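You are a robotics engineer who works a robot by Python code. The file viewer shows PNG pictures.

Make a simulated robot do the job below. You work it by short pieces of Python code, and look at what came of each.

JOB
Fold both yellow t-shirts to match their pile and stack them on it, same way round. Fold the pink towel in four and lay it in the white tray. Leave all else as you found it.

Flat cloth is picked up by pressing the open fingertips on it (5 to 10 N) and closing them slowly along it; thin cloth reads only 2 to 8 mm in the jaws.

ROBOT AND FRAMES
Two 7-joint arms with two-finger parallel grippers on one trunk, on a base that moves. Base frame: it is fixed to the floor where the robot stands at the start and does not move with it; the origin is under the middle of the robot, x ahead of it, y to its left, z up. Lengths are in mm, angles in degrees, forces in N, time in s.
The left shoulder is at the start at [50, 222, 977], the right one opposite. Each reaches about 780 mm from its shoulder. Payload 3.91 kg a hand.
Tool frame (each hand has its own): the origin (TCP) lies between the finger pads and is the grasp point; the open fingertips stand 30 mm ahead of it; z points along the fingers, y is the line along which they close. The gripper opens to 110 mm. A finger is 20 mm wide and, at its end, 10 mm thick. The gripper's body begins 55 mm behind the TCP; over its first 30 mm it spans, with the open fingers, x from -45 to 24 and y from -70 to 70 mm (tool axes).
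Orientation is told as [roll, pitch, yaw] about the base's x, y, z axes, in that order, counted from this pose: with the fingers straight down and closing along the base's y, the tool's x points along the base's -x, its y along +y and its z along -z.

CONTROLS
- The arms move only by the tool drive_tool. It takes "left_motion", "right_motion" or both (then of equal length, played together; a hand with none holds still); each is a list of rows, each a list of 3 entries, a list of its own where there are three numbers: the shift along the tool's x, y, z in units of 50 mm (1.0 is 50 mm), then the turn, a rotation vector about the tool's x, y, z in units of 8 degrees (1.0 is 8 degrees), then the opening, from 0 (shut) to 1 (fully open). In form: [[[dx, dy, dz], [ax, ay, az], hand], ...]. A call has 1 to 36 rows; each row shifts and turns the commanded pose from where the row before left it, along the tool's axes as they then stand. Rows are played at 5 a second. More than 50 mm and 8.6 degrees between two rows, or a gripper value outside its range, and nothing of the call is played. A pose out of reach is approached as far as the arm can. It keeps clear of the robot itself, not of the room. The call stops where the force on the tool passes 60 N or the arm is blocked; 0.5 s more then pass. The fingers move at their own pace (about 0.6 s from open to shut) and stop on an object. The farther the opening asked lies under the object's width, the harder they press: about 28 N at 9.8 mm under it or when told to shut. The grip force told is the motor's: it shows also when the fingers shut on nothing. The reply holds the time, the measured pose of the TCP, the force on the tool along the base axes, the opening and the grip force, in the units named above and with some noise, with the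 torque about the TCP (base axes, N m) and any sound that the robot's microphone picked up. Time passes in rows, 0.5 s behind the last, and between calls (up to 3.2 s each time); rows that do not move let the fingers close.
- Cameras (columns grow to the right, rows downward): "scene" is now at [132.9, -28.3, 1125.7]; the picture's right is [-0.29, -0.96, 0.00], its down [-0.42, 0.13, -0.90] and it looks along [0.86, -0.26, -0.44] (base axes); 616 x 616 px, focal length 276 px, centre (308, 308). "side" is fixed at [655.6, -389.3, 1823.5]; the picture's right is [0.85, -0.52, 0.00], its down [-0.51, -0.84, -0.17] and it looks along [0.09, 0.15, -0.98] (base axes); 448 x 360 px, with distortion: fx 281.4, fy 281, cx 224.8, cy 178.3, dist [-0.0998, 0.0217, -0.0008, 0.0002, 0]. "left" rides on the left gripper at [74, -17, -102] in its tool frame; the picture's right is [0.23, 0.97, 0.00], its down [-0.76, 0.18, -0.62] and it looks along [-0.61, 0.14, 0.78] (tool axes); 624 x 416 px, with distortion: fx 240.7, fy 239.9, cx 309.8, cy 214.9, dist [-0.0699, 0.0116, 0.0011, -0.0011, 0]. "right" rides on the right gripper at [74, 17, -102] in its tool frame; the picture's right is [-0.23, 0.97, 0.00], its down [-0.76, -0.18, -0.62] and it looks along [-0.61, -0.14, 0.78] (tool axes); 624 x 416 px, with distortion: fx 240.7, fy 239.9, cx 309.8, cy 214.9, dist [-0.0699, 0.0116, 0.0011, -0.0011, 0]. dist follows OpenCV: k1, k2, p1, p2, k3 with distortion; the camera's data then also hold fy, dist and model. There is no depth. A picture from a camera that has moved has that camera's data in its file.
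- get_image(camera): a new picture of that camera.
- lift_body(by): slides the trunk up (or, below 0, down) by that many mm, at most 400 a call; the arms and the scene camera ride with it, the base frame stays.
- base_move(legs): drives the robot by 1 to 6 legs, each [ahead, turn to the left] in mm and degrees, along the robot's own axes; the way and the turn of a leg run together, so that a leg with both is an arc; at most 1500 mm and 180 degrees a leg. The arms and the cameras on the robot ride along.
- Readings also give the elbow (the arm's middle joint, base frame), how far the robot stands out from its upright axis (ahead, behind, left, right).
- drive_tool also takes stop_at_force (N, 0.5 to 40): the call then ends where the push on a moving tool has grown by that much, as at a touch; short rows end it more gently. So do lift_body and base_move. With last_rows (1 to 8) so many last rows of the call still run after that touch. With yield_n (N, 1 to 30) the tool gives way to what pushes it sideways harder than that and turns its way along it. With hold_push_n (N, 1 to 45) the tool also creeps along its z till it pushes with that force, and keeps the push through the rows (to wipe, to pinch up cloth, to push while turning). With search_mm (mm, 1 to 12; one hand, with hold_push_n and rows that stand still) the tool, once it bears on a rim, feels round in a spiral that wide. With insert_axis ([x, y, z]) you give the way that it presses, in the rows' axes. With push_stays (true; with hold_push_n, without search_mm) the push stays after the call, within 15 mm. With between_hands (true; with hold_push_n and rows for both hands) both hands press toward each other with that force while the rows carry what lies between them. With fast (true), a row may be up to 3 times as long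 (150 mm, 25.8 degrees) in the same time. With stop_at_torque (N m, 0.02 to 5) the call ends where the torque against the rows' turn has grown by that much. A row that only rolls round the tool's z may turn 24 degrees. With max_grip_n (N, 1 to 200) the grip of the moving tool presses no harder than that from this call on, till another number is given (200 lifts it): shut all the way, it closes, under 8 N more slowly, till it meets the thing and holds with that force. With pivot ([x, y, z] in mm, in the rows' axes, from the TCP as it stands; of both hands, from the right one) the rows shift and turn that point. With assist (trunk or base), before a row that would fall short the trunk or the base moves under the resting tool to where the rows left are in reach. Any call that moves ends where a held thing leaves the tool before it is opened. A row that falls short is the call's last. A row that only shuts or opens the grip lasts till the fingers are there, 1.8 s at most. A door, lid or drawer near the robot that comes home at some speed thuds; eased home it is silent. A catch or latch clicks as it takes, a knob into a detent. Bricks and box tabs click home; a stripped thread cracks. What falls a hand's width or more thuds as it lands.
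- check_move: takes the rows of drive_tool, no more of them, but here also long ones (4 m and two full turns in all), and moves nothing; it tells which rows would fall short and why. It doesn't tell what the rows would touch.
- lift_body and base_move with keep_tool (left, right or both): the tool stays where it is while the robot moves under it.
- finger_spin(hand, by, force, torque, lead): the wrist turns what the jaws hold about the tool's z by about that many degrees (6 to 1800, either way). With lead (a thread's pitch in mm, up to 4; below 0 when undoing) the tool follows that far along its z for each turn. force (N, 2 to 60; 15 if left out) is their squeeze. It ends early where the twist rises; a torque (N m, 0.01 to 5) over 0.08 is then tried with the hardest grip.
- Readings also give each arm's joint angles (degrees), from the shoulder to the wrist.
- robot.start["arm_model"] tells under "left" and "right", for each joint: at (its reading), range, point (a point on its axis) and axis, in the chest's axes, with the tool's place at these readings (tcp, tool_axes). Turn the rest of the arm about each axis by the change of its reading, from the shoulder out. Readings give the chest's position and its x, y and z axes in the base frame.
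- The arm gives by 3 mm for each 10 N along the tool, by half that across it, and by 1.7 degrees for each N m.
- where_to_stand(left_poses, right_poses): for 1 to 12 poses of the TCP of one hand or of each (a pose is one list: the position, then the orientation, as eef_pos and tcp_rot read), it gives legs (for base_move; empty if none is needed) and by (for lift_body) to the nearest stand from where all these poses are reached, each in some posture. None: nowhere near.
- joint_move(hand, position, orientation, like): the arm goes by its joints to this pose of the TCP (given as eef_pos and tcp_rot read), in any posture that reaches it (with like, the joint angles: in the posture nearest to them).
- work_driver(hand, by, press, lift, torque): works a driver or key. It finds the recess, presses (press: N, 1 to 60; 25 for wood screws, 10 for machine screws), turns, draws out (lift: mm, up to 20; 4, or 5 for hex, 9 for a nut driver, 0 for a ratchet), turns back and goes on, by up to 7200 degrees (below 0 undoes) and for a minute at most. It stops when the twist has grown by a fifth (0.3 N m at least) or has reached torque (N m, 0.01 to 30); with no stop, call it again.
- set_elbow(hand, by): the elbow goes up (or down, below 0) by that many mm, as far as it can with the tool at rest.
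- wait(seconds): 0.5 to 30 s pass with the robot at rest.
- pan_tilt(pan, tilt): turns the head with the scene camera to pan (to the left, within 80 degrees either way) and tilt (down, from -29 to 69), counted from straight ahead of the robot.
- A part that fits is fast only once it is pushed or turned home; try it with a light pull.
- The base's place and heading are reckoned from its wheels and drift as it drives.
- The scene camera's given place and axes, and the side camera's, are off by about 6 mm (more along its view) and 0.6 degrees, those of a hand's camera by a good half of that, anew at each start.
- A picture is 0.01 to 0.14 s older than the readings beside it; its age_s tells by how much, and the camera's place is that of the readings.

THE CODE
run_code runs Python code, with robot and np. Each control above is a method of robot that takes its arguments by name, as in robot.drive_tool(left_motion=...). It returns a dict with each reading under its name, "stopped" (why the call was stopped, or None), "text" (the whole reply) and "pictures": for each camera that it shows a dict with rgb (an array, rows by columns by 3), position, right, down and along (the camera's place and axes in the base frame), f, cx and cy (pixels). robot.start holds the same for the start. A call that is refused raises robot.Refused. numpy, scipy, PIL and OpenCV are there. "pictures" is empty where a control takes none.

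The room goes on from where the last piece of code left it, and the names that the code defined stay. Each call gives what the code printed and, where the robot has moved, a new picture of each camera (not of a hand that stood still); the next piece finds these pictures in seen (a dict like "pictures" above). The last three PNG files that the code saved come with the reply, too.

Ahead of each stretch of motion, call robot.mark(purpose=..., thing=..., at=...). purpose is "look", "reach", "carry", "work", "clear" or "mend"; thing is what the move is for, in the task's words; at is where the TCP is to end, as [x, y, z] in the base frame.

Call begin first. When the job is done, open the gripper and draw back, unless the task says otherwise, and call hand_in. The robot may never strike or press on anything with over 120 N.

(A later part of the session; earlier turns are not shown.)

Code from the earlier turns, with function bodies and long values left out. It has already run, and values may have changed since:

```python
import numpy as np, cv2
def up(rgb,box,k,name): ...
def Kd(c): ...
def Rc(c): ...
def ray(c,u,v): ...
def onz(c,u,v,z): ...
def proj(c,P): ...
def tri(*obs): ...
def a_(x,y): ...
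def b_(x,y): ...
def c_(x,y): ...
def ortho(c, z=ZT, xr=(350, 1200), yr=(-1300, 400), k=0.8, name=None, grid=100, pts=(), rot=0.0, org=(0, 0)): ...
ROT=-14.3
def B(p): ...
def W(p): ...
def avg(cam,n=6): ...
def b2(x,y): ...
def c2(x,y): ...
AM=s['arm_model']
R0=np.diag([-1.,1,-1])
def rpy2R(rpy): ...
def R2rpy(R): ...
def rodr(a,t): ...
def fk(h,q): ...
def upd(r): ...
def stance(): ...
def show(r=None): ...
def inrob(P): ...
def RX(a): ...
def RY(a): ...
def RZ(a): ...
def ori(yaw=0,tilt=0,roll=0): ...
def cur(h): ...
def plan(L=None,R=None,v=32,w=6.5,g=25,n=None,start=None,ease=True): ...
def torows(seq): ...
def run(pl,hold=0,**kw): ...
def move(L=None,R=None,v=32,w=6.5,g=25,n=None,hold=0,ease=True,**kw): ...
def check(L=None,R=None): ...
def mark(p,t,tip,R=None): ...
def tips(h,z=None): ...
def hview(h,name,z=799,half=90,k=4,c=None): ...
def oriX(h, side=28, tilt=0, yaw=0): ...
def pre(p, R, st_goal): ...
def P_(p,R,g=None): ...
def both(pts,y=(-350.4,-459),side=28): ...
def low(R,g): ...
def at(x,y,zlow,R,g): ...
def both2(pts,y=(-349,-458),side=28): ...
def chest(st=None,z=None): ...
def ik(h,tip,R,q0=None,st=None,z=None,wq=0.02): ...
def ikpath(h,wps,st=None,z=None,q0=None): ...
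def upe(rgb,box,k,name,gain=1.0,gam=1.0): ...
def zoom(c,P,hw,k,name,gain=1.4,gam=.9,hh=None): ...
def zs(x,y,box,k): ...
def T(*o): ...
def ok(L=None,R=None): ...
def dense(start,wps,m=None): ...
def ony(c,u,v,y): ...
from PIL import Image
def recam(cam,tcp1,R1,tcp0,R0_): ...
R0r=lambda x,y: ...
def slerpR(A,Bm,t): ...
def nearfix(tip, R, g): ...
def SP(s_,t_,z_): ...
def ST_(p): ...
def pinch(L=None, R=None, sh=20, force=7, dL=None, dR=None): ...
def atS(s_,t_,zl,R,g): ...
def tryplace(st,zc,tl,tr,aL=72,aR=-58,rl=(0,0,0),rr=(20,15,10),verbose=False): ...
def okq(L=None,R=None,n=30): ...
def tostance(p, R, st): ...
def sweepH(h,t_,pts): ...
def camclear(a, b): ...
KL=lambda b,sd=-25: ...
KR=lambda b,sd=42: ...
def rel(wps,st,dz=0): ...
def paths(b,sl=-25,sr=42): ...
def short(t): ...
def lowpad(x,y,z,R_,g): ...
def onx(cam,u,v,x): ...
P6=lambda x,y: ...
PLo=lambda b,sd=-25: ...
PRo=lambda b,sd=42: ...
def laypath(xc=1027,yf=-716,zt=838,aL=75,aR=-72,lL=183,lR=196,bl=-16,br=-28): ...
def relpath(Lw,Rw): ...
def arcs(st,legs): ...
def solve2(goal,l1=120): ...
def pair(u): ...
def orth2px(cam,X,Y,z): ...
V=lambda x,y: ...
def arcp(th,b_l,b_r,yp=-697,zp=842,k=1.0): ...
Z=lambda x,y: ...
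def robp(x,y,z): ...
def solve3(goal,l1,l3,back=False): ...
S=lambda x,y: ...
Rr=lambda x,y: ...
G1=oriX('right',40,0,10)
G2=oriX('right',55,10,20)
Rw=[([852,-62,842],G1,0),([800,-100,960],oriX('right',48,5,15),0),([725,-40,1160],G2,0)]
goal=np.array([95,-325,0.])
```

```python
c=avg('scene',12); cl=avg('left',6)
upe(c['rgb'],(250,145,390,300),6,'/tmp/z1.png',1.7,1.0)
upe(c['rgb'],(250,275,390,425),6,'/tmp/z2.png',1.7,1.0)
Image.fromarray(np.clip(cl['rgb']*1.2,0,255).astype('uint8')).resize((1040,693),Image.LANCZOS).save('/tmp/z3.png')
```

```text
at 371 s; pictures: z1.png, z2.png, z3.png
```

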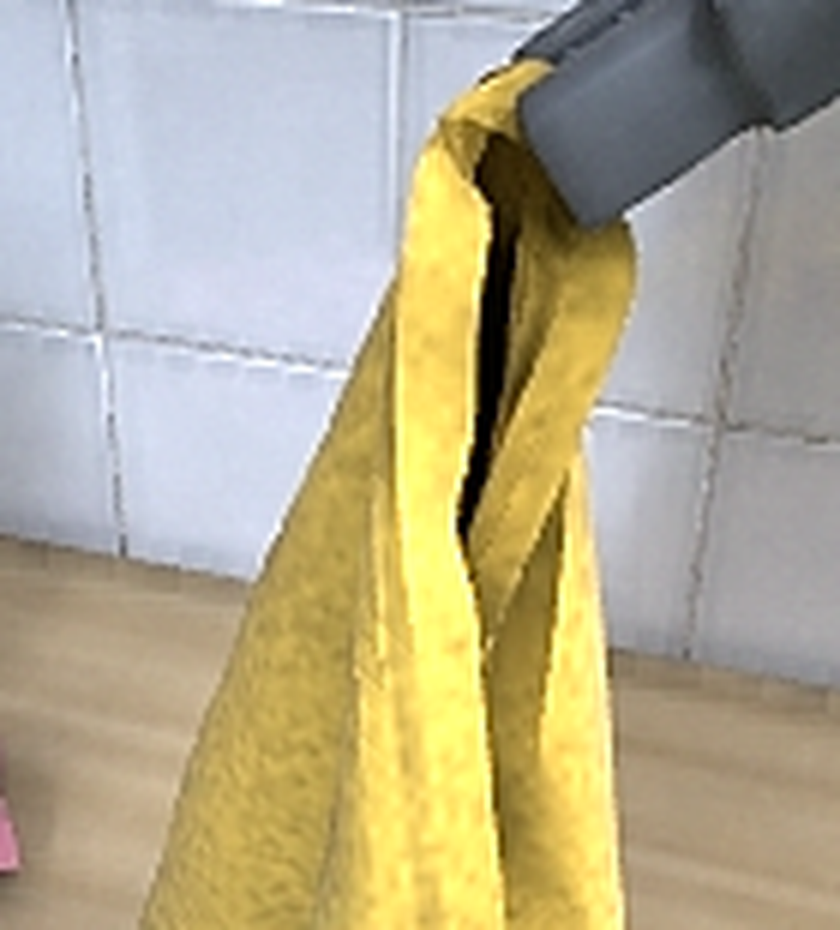

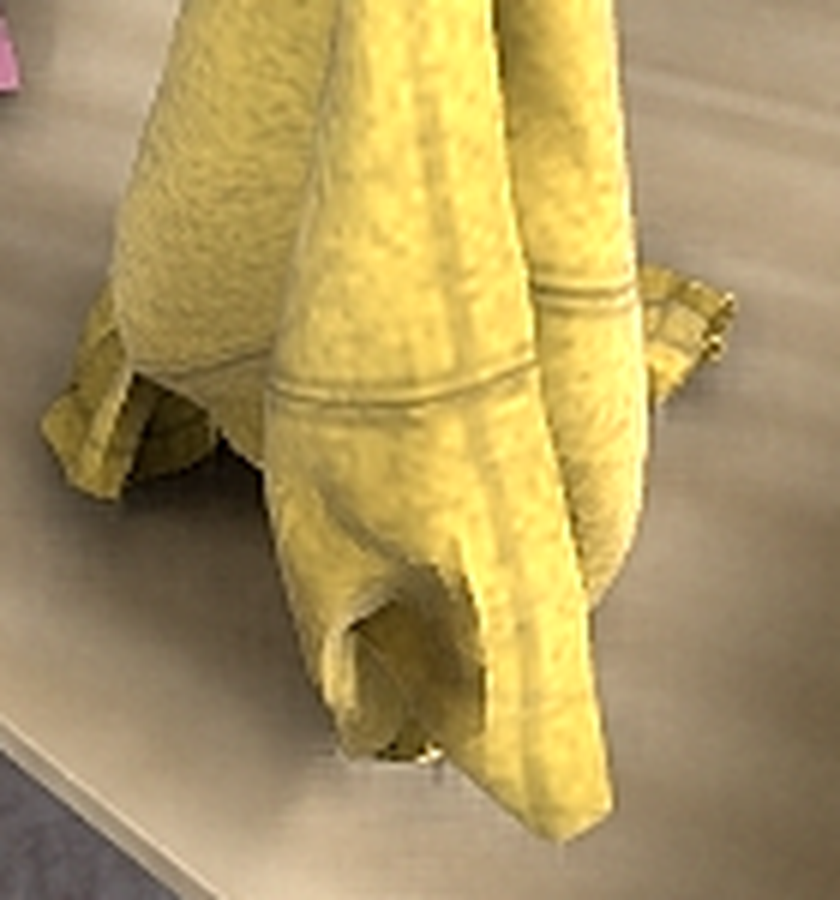

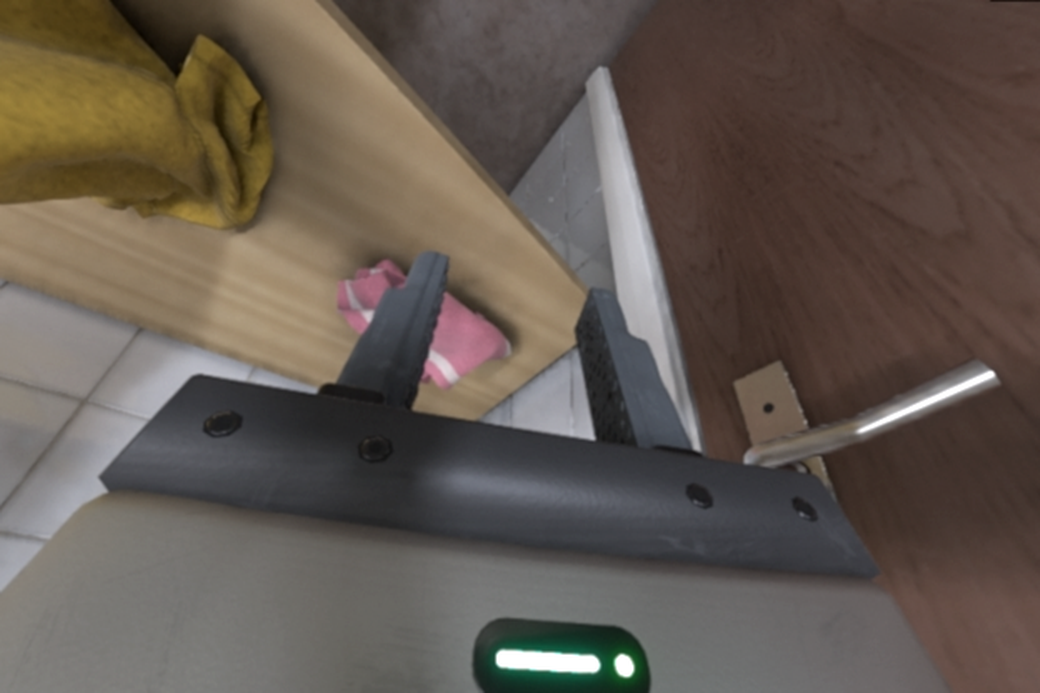

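```python
import inspect
print(stance())
for h in ['left','right']:
    t,R,g=cur(h); print(h,np.round(t,1),g); print(np.round(R,2))
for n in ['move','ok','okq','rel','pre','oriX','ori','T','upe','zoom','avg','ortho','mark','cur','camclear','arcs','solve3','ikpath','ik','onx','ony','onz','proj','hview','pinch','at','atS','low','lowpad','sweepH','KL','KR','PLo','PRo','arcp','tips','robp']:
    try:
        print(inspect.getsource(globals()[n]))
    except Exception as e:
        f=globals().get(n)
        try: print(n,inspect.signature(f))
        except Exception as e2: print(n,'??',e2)
```

```text
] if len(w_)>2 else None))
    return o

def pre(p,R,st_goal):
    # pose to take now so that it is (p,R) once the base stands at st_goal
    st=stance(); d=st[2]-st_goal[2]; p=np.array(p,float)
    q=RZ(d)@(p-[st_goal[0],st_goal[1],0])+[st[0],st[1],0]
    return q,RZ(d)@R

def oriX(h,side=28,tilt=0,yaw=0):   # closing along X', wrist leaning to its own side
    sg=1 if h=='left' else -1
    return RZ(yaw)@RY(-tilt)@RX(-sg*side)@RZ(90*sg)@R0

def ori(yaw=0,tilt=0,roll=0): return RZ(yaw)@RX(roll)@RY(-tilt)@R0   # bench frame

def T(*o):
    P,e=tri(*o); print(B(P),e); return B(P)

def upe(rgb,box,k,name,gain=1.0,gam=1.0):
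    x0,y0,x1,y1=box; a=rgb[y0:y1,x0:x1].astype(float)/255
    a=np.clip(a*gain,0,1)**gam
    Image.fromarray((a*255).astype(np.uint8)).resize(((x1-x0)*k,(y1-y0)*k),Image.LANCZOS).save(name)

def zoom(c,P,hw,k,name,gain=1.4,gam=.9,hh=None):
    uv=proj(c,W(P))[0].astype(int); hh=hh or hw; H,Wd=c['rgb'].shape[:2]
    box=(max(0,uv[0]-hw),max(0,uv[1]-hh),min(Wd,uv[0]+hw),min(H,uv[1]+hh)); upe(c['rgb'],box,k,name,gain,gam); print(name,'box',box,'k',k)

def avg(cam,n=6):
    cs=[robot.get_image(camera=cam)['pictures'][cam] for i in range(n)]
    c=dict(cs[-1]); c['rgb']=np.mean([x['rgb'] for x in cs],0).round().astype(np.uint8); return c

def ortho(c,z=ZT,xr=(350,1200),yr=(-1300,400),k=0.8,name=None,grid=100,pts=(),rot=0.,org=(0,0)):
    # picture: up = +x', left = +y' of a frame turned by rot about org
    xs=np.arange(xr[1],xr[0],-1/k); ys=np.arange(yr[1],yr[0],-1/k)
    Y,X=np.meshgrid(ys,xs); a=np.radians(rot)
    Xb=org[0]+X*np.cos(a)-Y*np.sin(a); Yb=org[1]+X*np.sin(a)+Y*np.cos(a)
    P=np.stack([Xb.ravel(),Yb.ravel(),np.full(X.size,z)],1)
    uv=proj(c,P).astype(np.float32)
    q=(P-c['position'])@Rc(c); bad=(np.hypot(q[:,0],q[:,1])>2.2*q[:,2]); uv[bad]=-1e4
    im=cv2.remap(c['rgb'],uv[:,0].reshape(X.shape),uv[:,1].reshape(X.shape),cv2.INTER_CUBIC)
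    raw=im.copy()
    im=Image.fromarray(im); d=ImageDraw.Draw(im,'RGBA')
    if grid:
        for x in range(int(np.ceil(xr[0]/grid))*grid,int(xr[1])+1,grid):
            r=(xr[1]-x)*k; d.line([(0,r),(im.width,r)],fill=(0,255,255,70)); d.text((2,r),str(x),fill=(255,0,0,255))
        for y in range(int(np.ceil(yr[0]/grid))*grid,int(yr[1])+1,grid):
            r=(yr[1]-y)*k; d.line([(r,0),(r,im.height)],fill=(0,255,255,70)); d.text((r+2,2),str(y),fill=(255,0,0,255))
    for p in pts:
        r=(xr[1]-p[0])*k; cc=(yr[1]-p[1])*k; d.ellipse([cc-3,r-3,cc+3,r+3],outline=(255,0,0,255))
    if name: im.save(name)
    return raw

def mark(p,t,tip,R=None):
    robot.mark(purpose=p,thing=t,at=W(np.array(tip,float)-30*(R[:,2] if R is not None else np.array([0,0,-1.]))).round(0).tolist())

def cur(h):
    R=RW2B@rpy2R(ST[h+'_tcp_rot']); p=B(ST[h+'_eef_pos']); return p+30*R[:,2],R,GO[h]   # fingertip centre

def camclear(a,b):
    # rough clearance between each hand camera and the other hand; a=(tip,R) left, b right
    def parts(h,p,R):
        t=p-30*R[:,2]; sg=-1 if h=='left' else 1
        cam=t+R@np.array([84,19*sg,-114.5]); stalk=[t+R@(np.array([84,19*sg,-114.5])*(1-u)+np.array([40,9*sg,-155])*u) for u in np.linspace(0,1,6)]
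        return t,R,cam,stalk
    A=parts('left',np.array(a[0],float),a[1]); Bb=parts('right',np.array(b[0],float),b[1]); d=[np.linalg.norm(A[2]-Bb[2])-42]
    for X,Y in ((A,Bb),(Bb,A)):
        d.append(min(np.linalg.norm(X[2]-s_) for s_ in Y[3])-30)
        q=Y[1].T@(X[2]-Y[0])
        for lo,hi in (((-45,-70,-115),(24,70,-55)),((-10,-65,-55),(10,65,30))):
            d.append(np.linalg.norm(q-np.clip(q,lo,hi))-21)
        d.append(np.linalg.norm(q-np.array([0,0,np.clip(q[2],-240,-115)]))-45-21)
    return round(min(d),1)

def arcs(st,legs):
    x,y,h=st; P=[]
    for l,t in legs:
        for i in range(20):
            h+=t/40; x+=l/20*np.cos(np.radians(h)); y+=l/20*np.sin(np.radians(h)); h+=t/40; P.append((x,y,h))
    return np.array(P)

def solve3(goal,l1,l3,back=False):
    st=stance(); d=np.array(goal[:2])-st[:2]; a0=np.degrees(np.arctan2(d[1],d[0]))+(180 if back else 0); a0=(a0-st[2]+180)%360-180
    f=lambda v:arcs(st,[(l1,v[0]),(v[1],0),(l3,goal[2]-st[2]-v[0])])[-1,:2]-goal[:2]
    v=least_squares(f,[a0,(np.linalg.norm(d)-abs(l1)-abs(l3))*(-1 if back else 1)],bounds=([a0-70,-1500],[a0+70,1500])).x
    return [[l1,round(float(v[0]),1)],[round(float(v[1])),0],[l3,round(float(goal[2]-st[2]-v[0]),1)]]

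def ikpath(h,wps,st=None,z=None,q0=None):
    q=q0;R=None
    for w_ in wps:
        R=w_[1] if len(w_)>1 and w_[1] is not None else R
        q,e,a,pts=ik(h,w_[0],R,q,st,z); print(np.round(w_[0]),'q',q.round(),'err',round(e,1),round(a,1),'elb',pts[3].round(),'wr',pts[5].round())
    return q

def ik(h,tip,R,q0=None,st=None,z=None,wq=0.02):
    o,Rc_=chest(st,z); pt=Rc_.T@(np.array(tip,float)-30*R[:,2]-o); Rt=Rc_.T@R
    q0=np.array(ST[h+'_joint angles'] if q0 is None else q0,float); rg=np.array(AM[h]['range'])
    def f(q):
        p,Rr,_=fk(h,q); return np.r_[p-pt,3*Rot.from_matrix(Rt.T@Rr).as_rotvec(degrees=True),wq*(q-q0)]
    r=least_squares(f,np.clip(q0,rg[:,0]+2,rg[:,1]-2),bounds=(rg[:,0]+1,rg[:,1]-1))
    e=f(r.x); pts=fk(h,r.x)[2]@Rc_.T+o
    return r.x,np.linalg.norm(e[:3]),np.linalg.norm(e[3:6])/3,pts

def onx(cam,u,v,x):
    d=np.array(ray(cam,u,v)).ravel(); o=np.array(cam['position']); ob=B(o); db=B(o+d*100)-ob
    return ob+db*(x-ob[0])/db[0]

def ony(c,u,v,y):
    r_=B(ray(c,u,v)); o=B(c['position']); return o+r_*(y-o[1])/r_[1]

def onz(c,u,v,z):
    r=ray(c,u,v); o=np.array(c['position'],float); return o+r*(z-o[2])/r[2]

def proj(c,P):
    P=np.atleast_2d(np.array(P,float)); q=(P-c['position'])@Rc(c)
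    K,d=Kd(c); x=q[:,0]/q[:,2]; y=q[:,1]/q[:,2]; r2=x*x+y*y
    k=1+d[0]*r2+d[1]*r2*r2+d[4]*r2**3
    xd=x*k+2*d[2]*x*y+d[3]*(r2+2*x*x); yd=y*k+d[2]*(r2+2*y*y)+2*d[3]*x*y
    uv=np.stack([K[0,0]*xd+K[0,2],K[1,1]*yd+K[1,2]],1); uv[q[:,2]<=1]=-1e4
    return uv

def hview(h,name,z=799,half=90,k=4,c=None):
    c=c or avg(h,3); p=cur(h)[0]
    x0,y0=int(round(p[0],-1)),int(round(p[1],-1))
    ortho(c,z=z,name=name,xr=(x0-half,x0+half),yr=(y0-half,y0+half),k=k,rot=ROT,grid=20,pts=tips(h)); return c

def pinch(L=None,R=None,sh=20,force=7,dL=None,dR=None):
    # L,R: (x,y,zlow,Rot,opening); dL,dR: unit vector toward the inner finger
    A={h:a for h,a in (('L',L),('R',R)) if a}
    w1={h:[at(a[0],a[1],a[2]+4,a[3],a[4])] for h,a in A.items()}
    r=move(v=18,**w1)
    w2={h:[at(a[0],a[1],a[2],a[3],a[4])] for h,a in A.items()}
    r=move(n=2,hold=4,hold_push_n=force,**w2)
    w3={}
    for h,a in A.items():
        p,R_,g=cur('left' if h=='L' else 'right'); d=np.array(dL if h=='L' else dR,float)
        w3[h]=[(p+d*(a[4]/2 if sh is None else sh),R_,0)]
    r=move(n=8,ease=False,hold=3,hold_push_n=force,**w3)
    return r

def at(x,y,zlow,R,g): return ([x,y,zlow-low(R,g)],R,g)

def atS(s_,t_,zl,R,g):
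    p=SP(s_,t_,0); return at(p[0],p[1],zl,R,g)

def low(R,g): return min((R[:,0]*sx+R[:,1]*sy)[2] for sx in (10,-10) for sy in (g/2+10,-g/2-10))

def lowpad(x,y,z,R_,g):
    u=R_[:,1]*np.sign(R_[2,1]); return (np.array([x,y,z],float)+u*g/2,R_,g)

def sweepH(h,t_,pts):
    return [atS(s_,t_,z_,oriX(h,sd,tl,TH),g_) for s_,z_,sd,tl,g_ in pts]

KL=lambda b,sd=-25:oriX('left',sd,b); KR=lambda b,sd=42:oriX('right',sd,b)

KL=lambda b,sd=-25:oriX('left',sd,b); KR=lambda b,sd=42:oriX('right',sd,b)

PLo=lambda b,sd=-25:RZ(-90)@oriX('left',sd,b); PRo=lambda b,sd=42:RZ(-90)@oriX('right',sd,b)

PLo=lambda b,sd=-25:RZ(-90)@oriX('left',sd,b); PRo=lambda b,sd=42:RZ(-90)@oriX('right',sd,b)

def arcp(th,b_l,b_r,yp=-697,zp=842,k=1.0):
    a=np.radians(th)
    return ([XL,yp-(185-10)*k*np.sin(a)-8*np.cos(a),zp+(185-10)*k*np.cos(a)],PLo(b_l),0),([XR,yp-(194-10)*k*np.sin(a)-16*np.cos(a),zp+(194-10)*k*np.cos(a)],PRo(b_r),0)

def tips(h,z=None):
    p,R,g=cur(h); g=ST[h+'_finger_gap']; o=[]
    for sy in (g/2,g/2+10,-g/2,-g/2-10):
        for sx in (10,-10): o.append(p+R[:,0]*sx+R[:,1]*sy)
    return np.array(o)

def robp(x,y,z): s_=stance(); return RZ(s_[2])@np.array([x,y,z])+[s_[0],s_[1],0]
at 371 s; pictures: none, as the robot has not moved
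```

```python
print(stance())
for h in ['left','right']:
    t,R,g=cur(h); print(h,np.round(t,1),g); print(np.round(R,2))
cs=avg('scene',4); cd=avg('side',4); cl=avg('left',3); cr=avg('right',3)
upe(cs['rgb'],(0,0,616,616),2,'s.png',1.2,.9)
upe(cd['rgb'],(0,0,448,360),3,'d.png',1.2,.9)
Image.fromarray(np.vstack([cl['rgb'],cr['rgb']])).resize((936,1248),Image.LANCZOS).save('h.png')
```

```text
[ 347.3 -153.6   20.7]
left [ 652.1  278.3 1015. ] 50.0
[[-0.9 -0.3  0.2]
 [-0.3  0.9  0.1]
 [-0.3  0.  -1. ]]
right [ 726.6  -39.  1155. ] 0.0
[[-0.3  0.9 -0.2]
 [ 0.5  0.3  0.8]
 [ 0.8  0.2 -0.6]]
at 371 s; pictures: s.png, d.png, h.png
```

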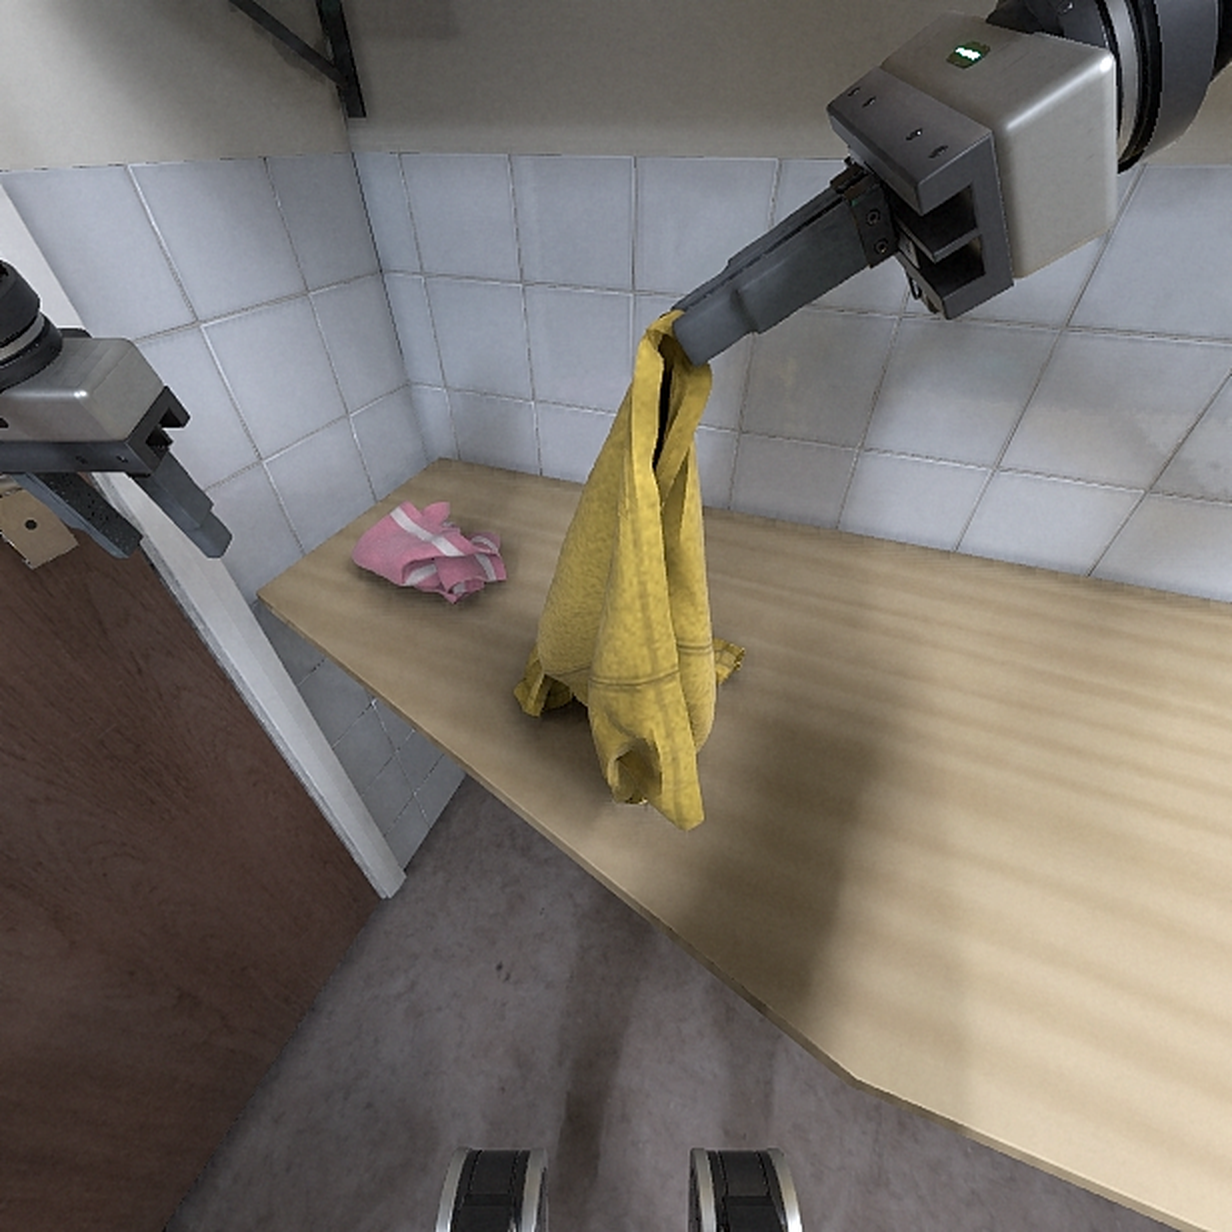

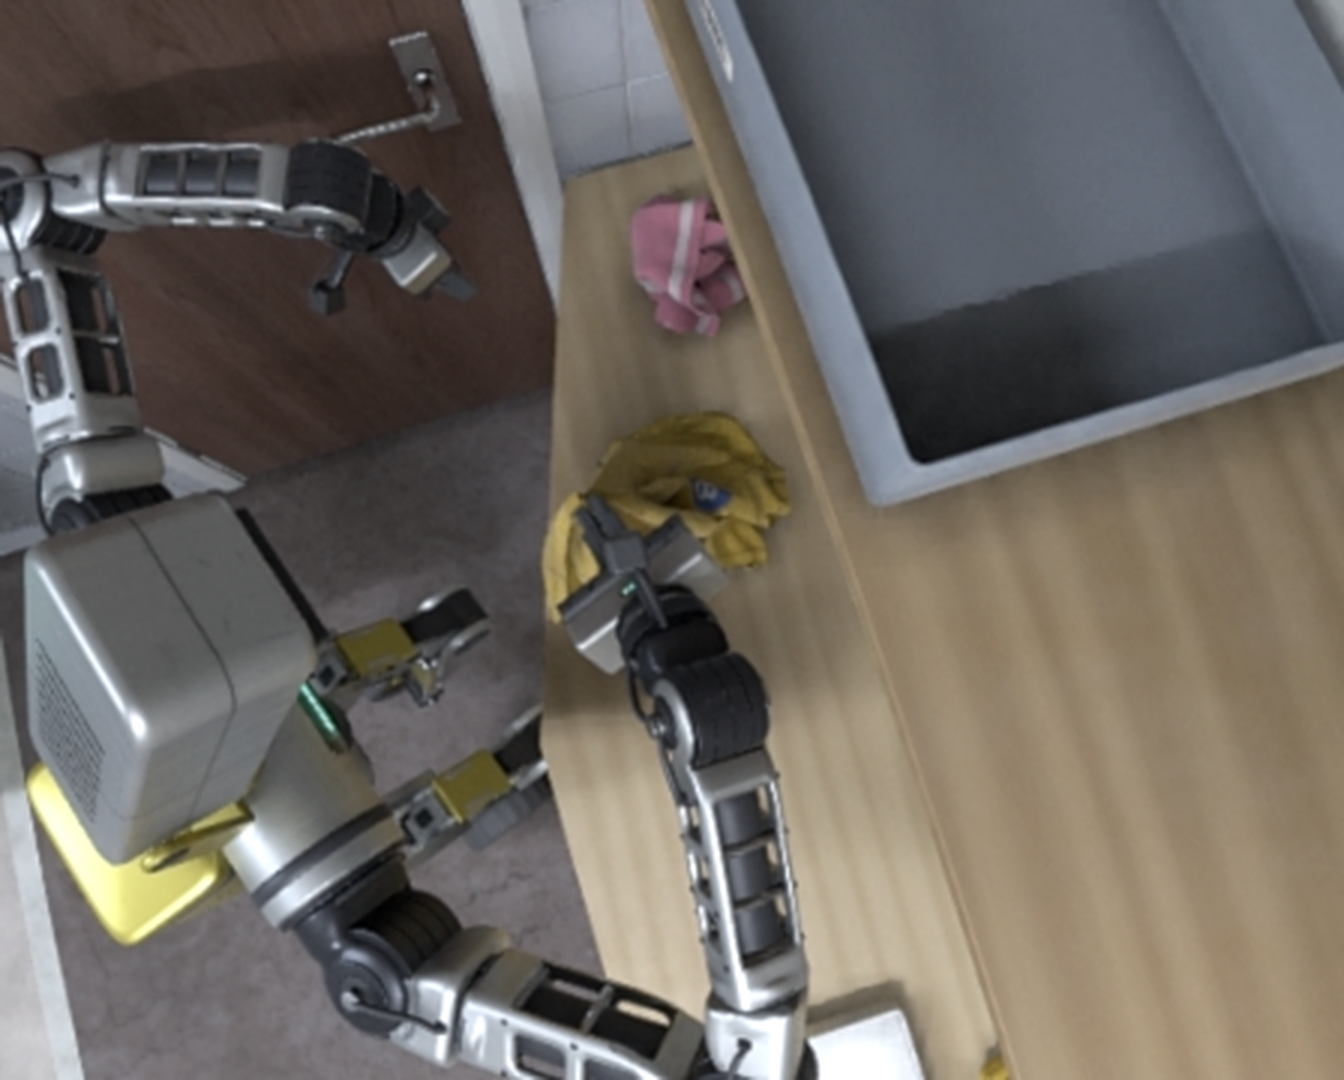

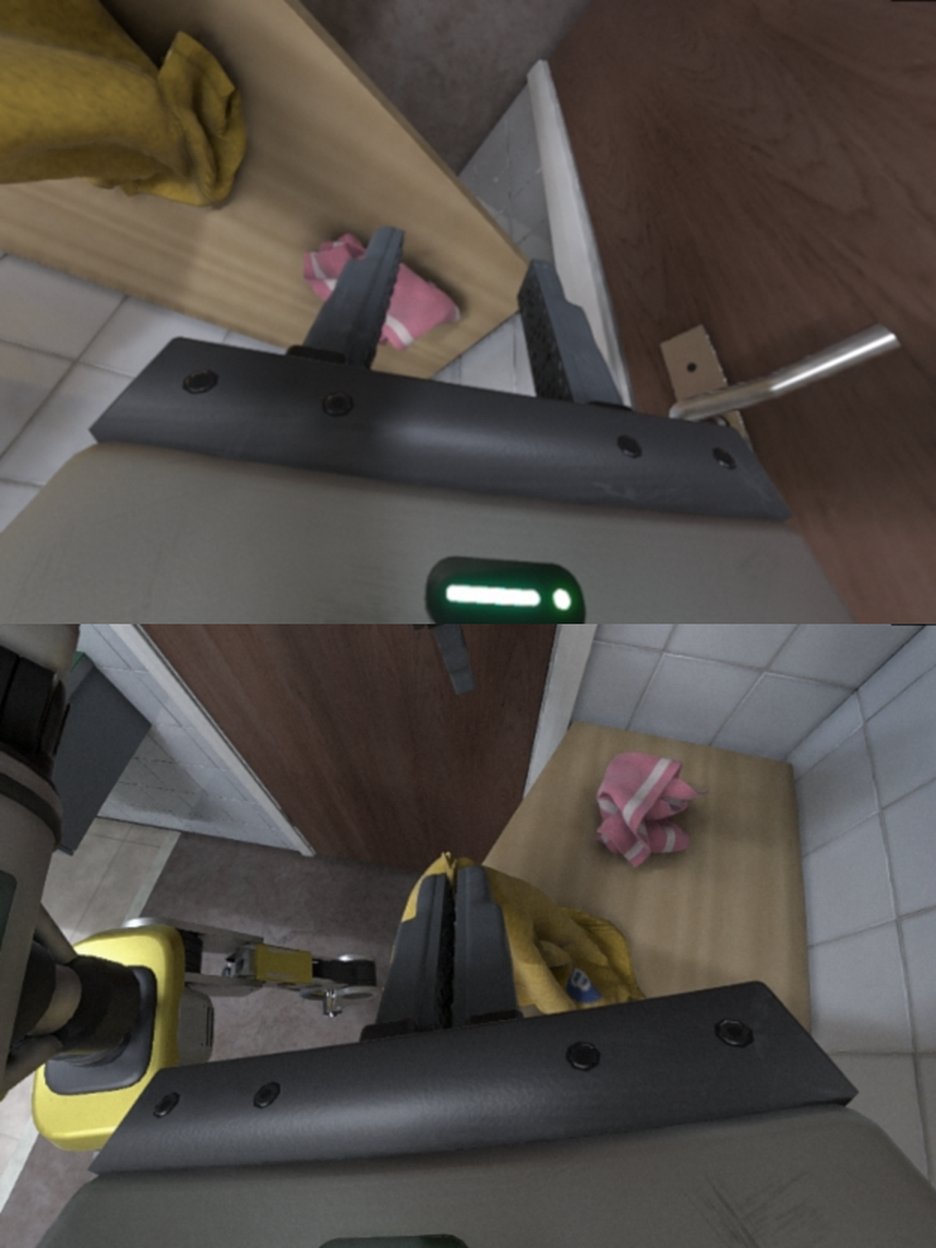

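```python
legs=[[-100,24.6],[-112,0],[-100,-45.3]]
P=arcs(stance(),legs); print(P[-1])
g=P[-1]
tipR=RZ(g[2])@np.array([395,-27,1155])+[g[0],g[1],0]
mark('carry','yellow t-shirt',tipR,RZ(-20.7)@cur('right')[1])
r=robot.base_move(legs=legs); upd(r); show(r); print(stance())
r=robot.wait(seconds=1.0); upd(r)
cs=avg('scene',4); cd=avg('side',4); cl=avg('left',3); cr=avg('right',3)
upe(cs['rgb'],(0,0,616,616),2,'s.png',1.2,.9)
upe(cd['rgb'],(0,0,448,360),3,'d.png',1.2,.9)
for h in ['left','right']:
    t,R,g=cur(h); print(h,np.round(t,1),g)
```

```text
[  95.4 -324.8    0. ]
t 375.5 stop None stance [  98.5 -326.6    1.2] chest z 1108.0
  left p [ 524.   -21.2 1044. ] rpyB [  0.3 -15.    1. ] F [1.3 0.3 0.4] gap 50.0 gf 0.2 elb [ 258.8  163.  1182. ] q [ 124.   65. -107.  112.  -83.   87. -135.]
  right p [ 492.9 -369.3 1172. ] rpyB [ 16.4  53.4 -75.9] F [-3.3 -2.4 -3.3] gap 2.9 gf 3.1 elb [ 339.7 -761.7 1190. ] q [114.  51. -84. 110. -47.  55. -35.]
[  98.5 -326.6    1.2]
left [ 531.7  -21.1 1014.8] 50.0
right [ 495.3 -345.  1154.7] 0.0
at 378 s; pictures: scene, right, left, side, s.png, d.png
```

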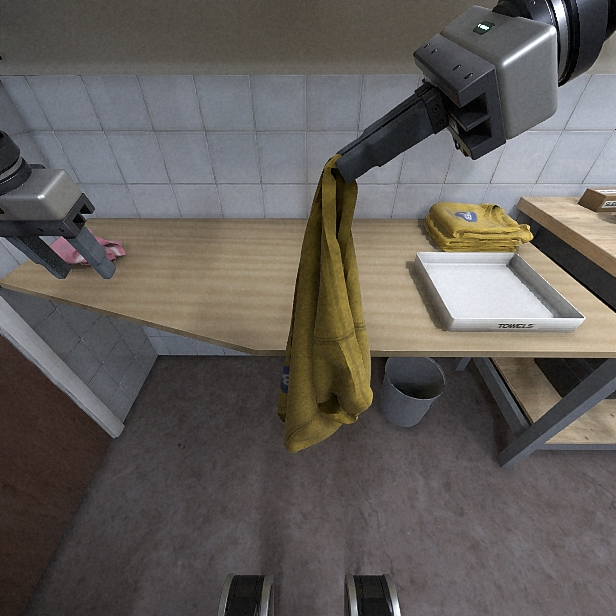

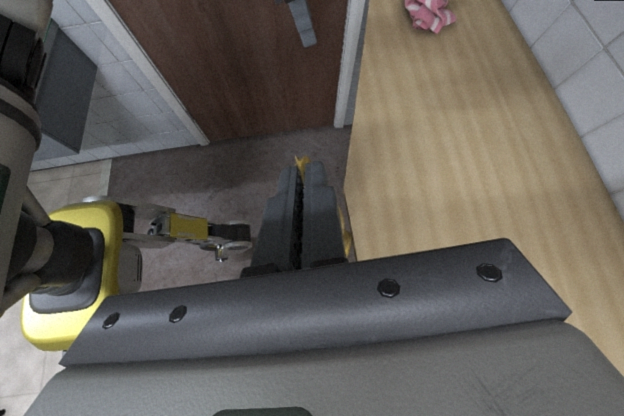

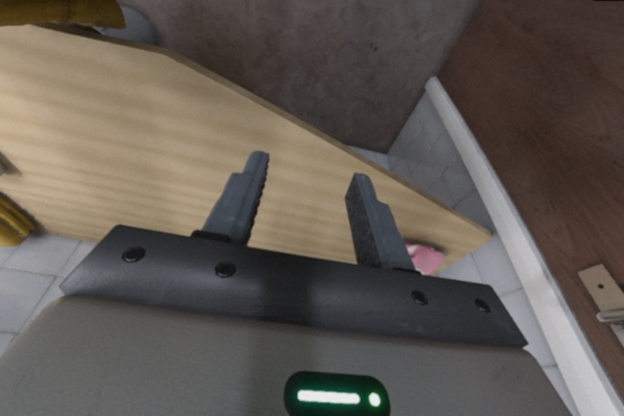

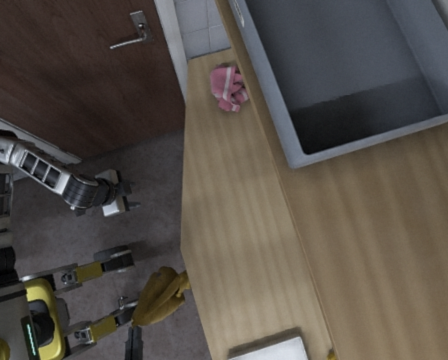

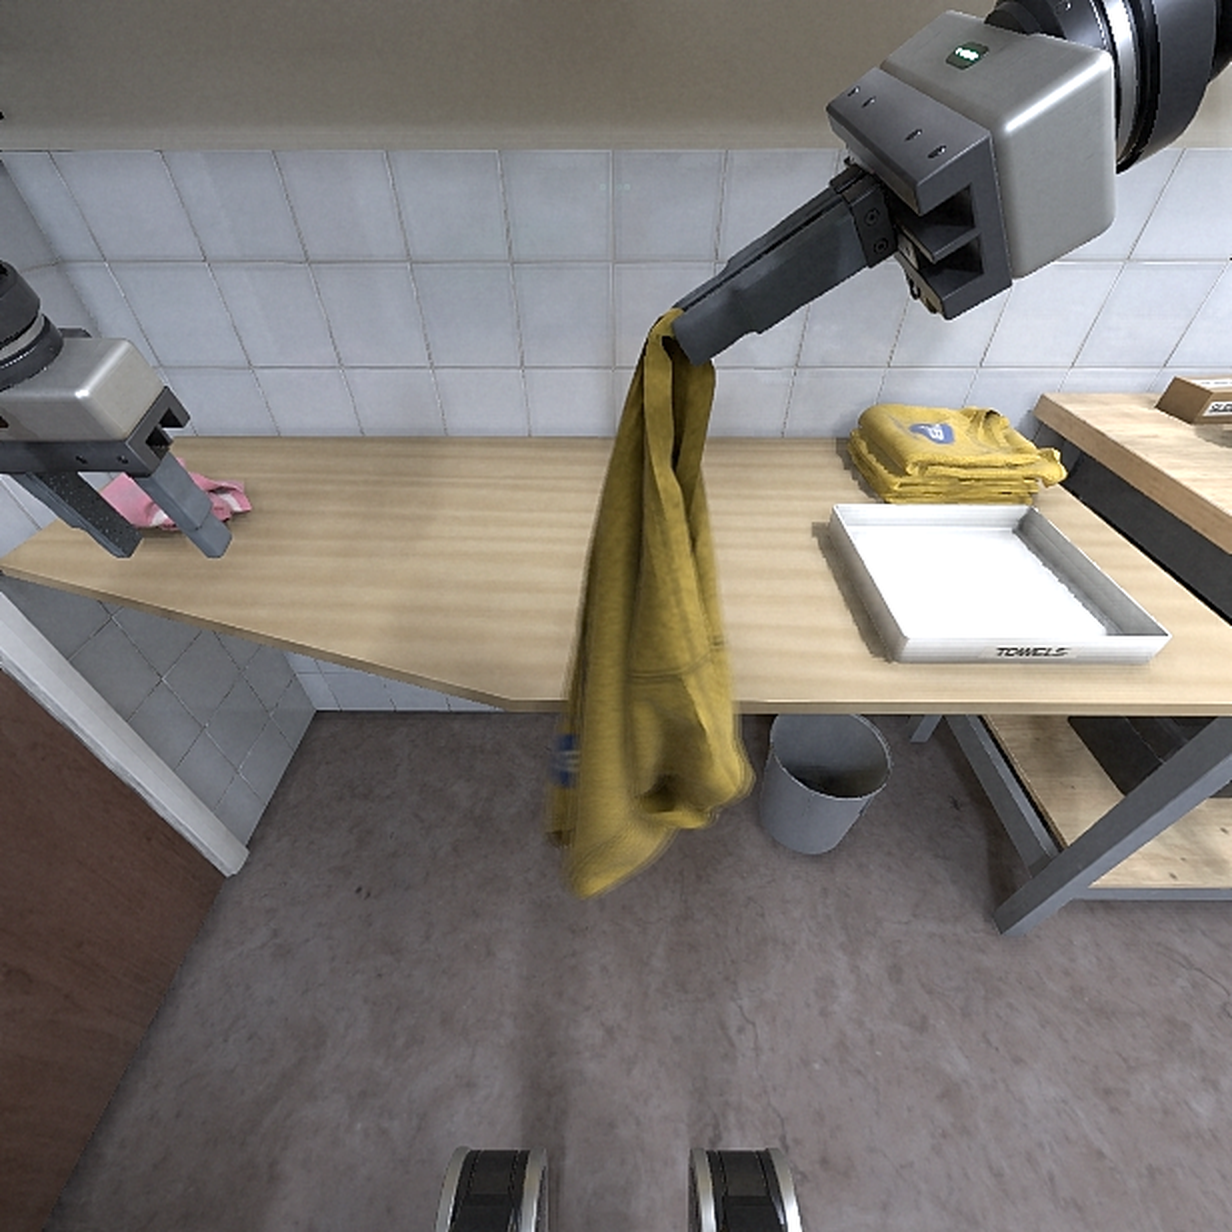

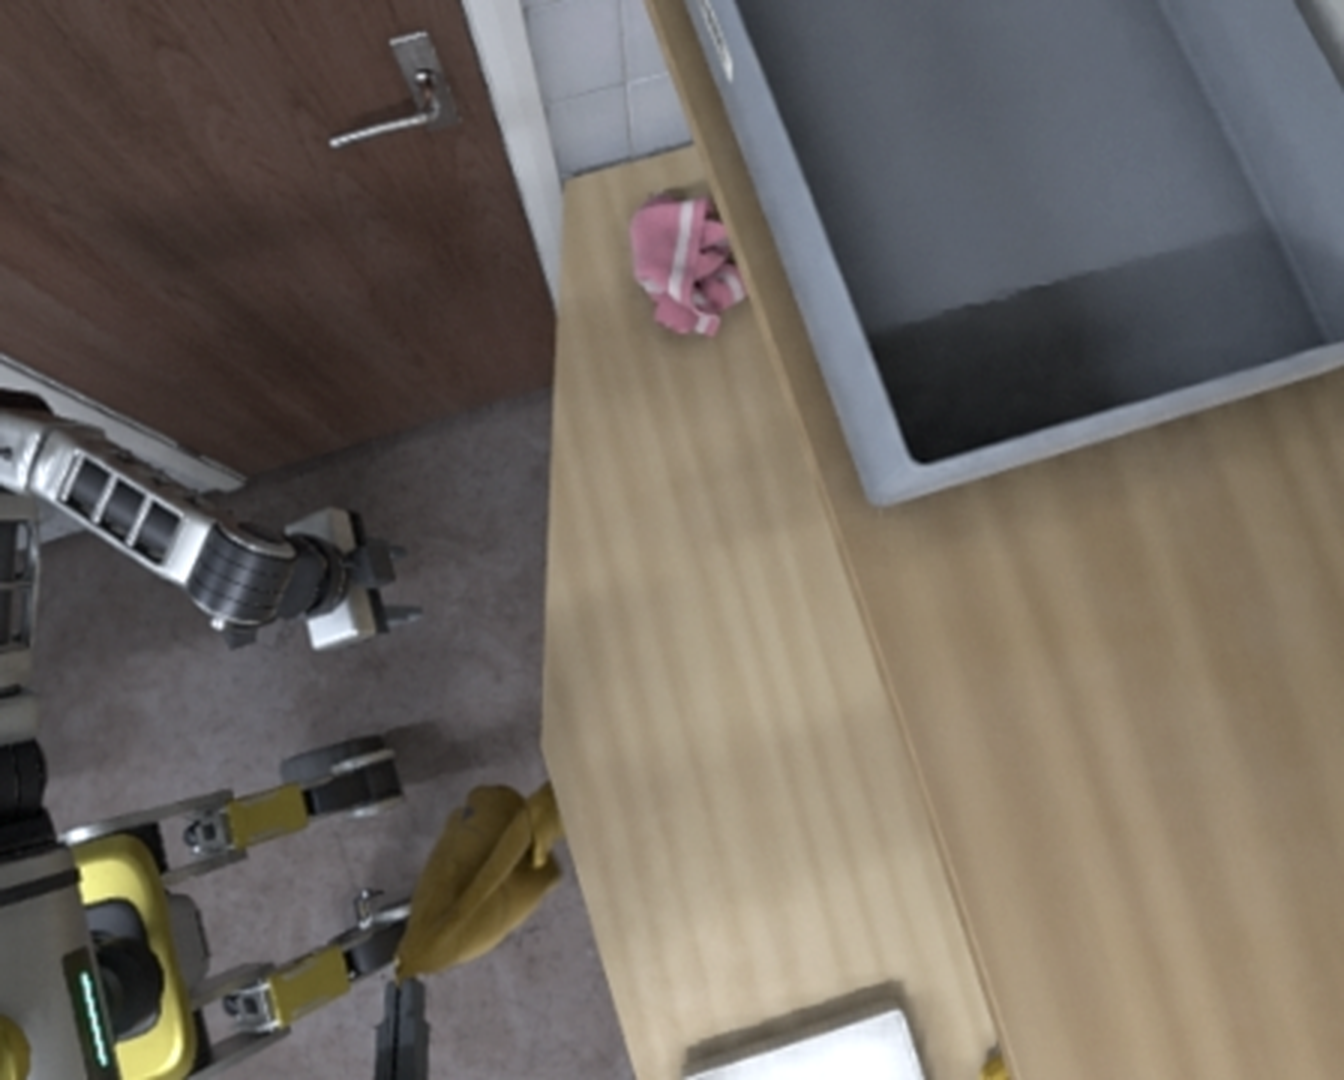

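```python
r=robot.wait(seconds=2.0); upd(r)
cs=avg('scene',6); cd=avg('side',4)
upe(cs['rgb'],(260,140,400,470),4,'s.png',1.9,.85)
upe(cd['rgb'],(110,240,210,350),8,'d.png',1.6,.9)
print(B(cs['position']))
ortho(cs,z=800,xr=(450,1200),yr=(-1100,500),k=0.7,name='o.png',rot=ROT)
```

```text
[ 224.4 -322.9 1230.8]
at 382 s; pictures: scene, side, s.png, d.png, o.png
```

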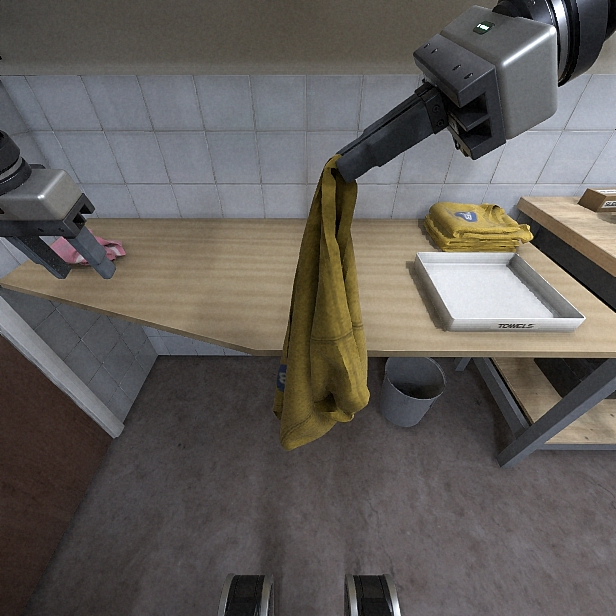

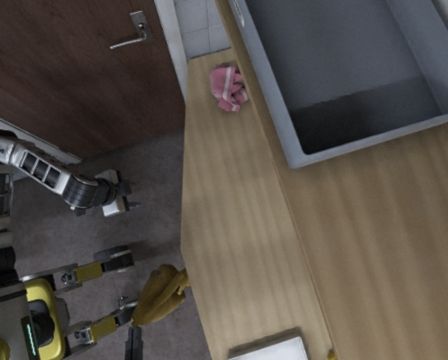

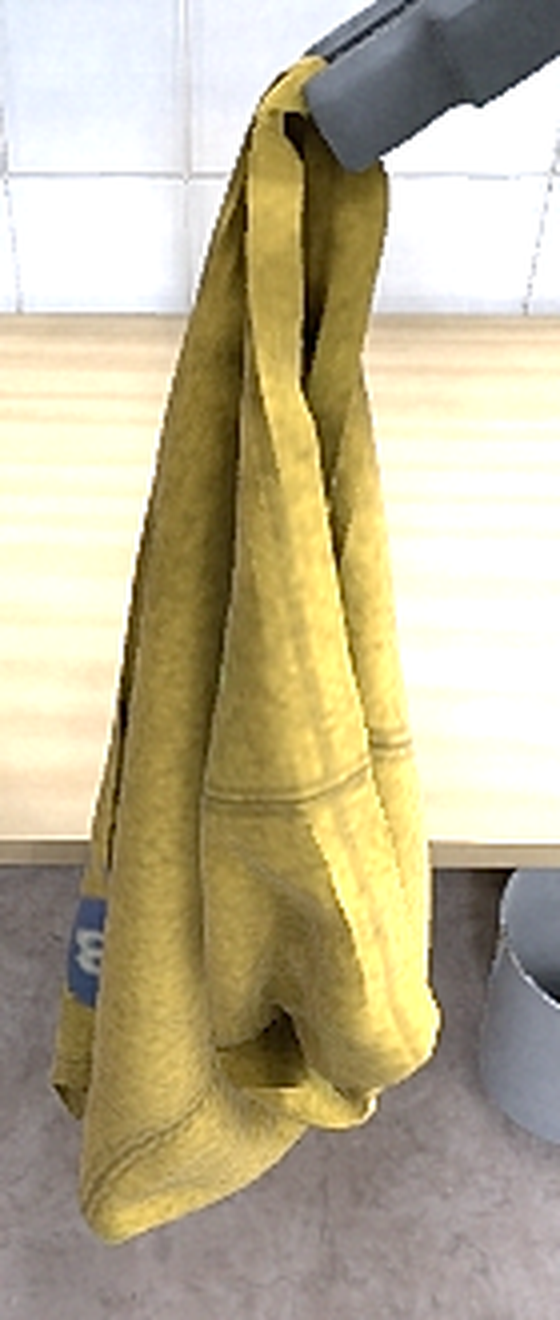

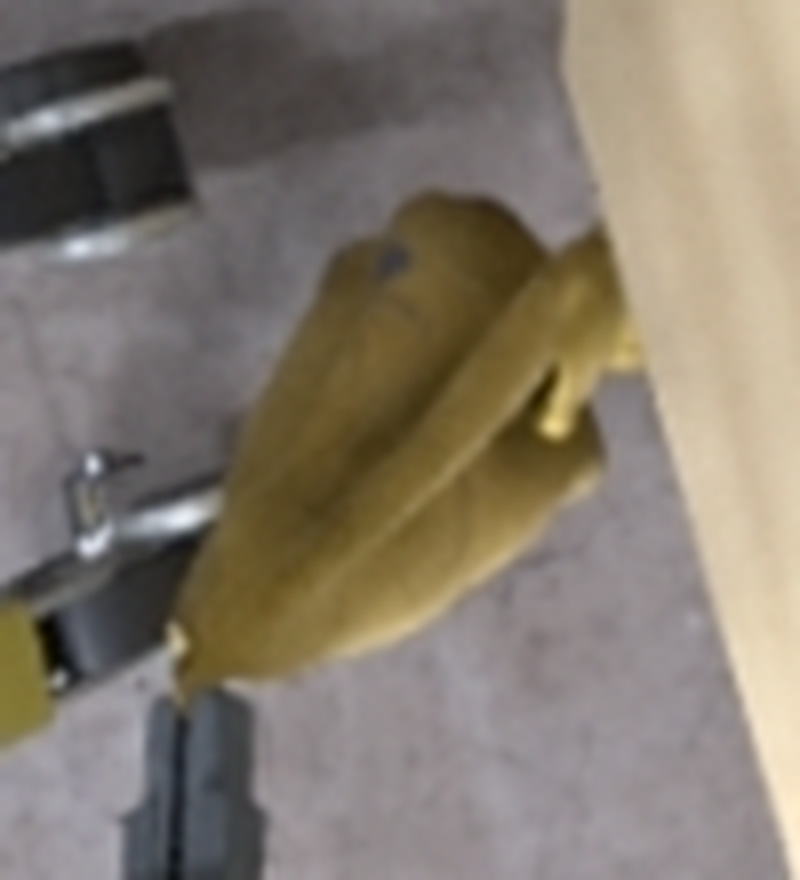

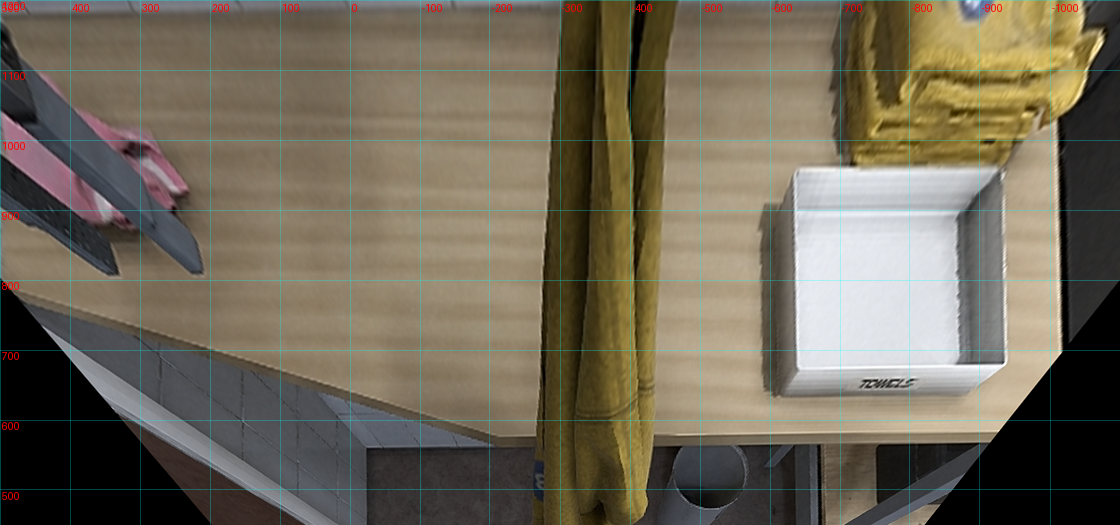

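```python
tR,RR,_=cur('right')
for x in (450,470,490,510):
    for uv in ((352.5,332),(335,341),(311,339.5),(363,326)):
        p=onx(cs,*uv,x); print(x,uv,p.round(),round(np.linalg.norm(p-tR)))
def Rzx(z,xaz):
    z=np.array(z,float); z/=np.linalg.norm(z); x=np.array([np.cos(np.radians(xaz)),np.sin(np.radians(xaz)),0]); 
    x[2]=-(x[0]*z[0]+x[1]*z[1])/z[2]; x/=np.linalg.norm(x); return np.stack([x,np.cross(z,x),z],1)
def aim(az,pitch,roll=0):  # fingers toward azimuth az, pitch down; closing horizontal; camera underneath for roll 0
    return RZ(az)@RY(pitch-90)@RZ(roll)@R0
print(np.round(RR,2)); print(np.round(aim(-60,20),2)); print(np.round(aim(-60,20,180),2))
print(AM['right']['range'],AM['left']['range'])
wR=[([492,-345,1130],Rzx([.1,.55,-.8],40)),([490,-345,1100],Rzx([.12,.3,-.94],-20)),([490,-345,1085],Rzx([.12,.2,-.97],-85))]
ikpath('right',wR)
for roll in (0,180):
    print(roll); ikpath('left',[([500,-100,980],aim(-30,50,roll/2*(1 if roll else 0))),([445,-200,930],aim(-62,20,roll)),([490,-290,890],aim(-62,20,roll))])
```

```text
450 (352.5, 332) [ 450. -372.  990.] 173
450 (335, 341) [ 450. -352.  973.] 187
450 (311, 339.5) [ 450. -323.  975.] 186
450 (363, 326) [ 450. -383. 1000.] 166
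470 (352.5, 332) [ 470. -376.  968.] 191
470 (335, 341) [ 470. -355.  950.] 206
470 (311, 339.5) [ 470. -323.  953.] 205
470 (363, 326) [ 470. -388.  980.] 182
490 (352.5, 332) [ 490. -381.  947.] 211
490 (335, 341) [ 490. -357.  927.] 228
490 (311, 339.5) [ 490. -323.  930.] 226
490 (363, 326) [ 490. -394.  959.] 202
510 (352.5, 332) [ 510. -385.  926.] 233
510 (335, 341) [ 510. -360.  905.] 251
510 (311, 339.5) [ 510. -323.  907.] 249
510 (363, 326) [ 510. -399.  939.] 223
[[-0.1  1.   0.1]
 [ 0.6  0.   0.8]
 [ 0.8  0.2 -0.6]]
[[-0.2  0.9  0.5]
 [ 0.3  0.5 -0.8]
 [-0.9  0.  -0.3]]
[[ 0.2 -0.9  0.5]
 [-0.3 -0.5 -0.8]
 [ 0.9 -0.  -0.3]]
[[-66.0, 170.0], [-23.0, 147.0], [-147.0, 147.0], [2.0, 144.0], [-164.0, 164.0], [-115.0, 115.0], [-172.0, 172.0]] [[-66.0, 170.0], [-23.0, 147.0], [-147.0, 147.0], [2.0, 144.0], [-164.0, 164.0], [-115.0, 115.0], [-172.0, 172.0]]
[ 492 -345 1130] q [ 131.   41. -100.  106.  -48.   64.   19.] err 0.0 0.0 elb [ 340. -722. 1261.] wr [ 469. -469. 1310.]
[ 490 -345 1100] q [ 146.   26. -119.  104.  -40.   64.   81.] err 0.0 0.0 elb [ 317. -659. 1331.] wr [ 463. -411. 1308.]
[ 490 -345 1085] q [ 158.   13. -136.  103.  -23.   58.  135.] err 0.0 0.0 elb [ 278. -597. 1374.] wr [ 464. -389. 1299.]
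0
[ 500 -100  980] q [ 119.   83. -110.  138.  -99.   57. -151.] err 0.0 0.0 elb [ 191.  190. 1130.] wr [ 377.  -29. 1149.]
[ 445 -200  930] q [ 116.   83. -146.  139. -163.   -5. -130.] err 3.9 1.4 elb [ 188.  192. 1114.] wr [ 346.  -21. 1000.]
[ 490 -290  890] q [  64.   61.  -94.  129. -163.   11. -132.] err 0.0 0.0 elb [ 283.  150. 1036.] wr [ 393. -107.  965.]
180
[ 500 -100  980] q [ 118.   83. -109.  138.  -99.   57.  -62.] err 0.0 0.0 elb [ 191.  190. 1129.] wr [ 378.  -29. 1149.]
[ 445 -200  930] q [  86.   86. -113.  139.  -43.    8.  -70.] err 0.0 0.0 elb [ 174.  193. 1098.] wr [ 348.  -18. 1005.]
[ 490 -290  890] q [  86.   58. -119.  129.  -35.  -13.  -74.] err 0.0 0.0 elb [ 312.  142. 1086.] wr [ 393. -107.  965.]
at 382 s; pictures: none, as the robot has not moved
```

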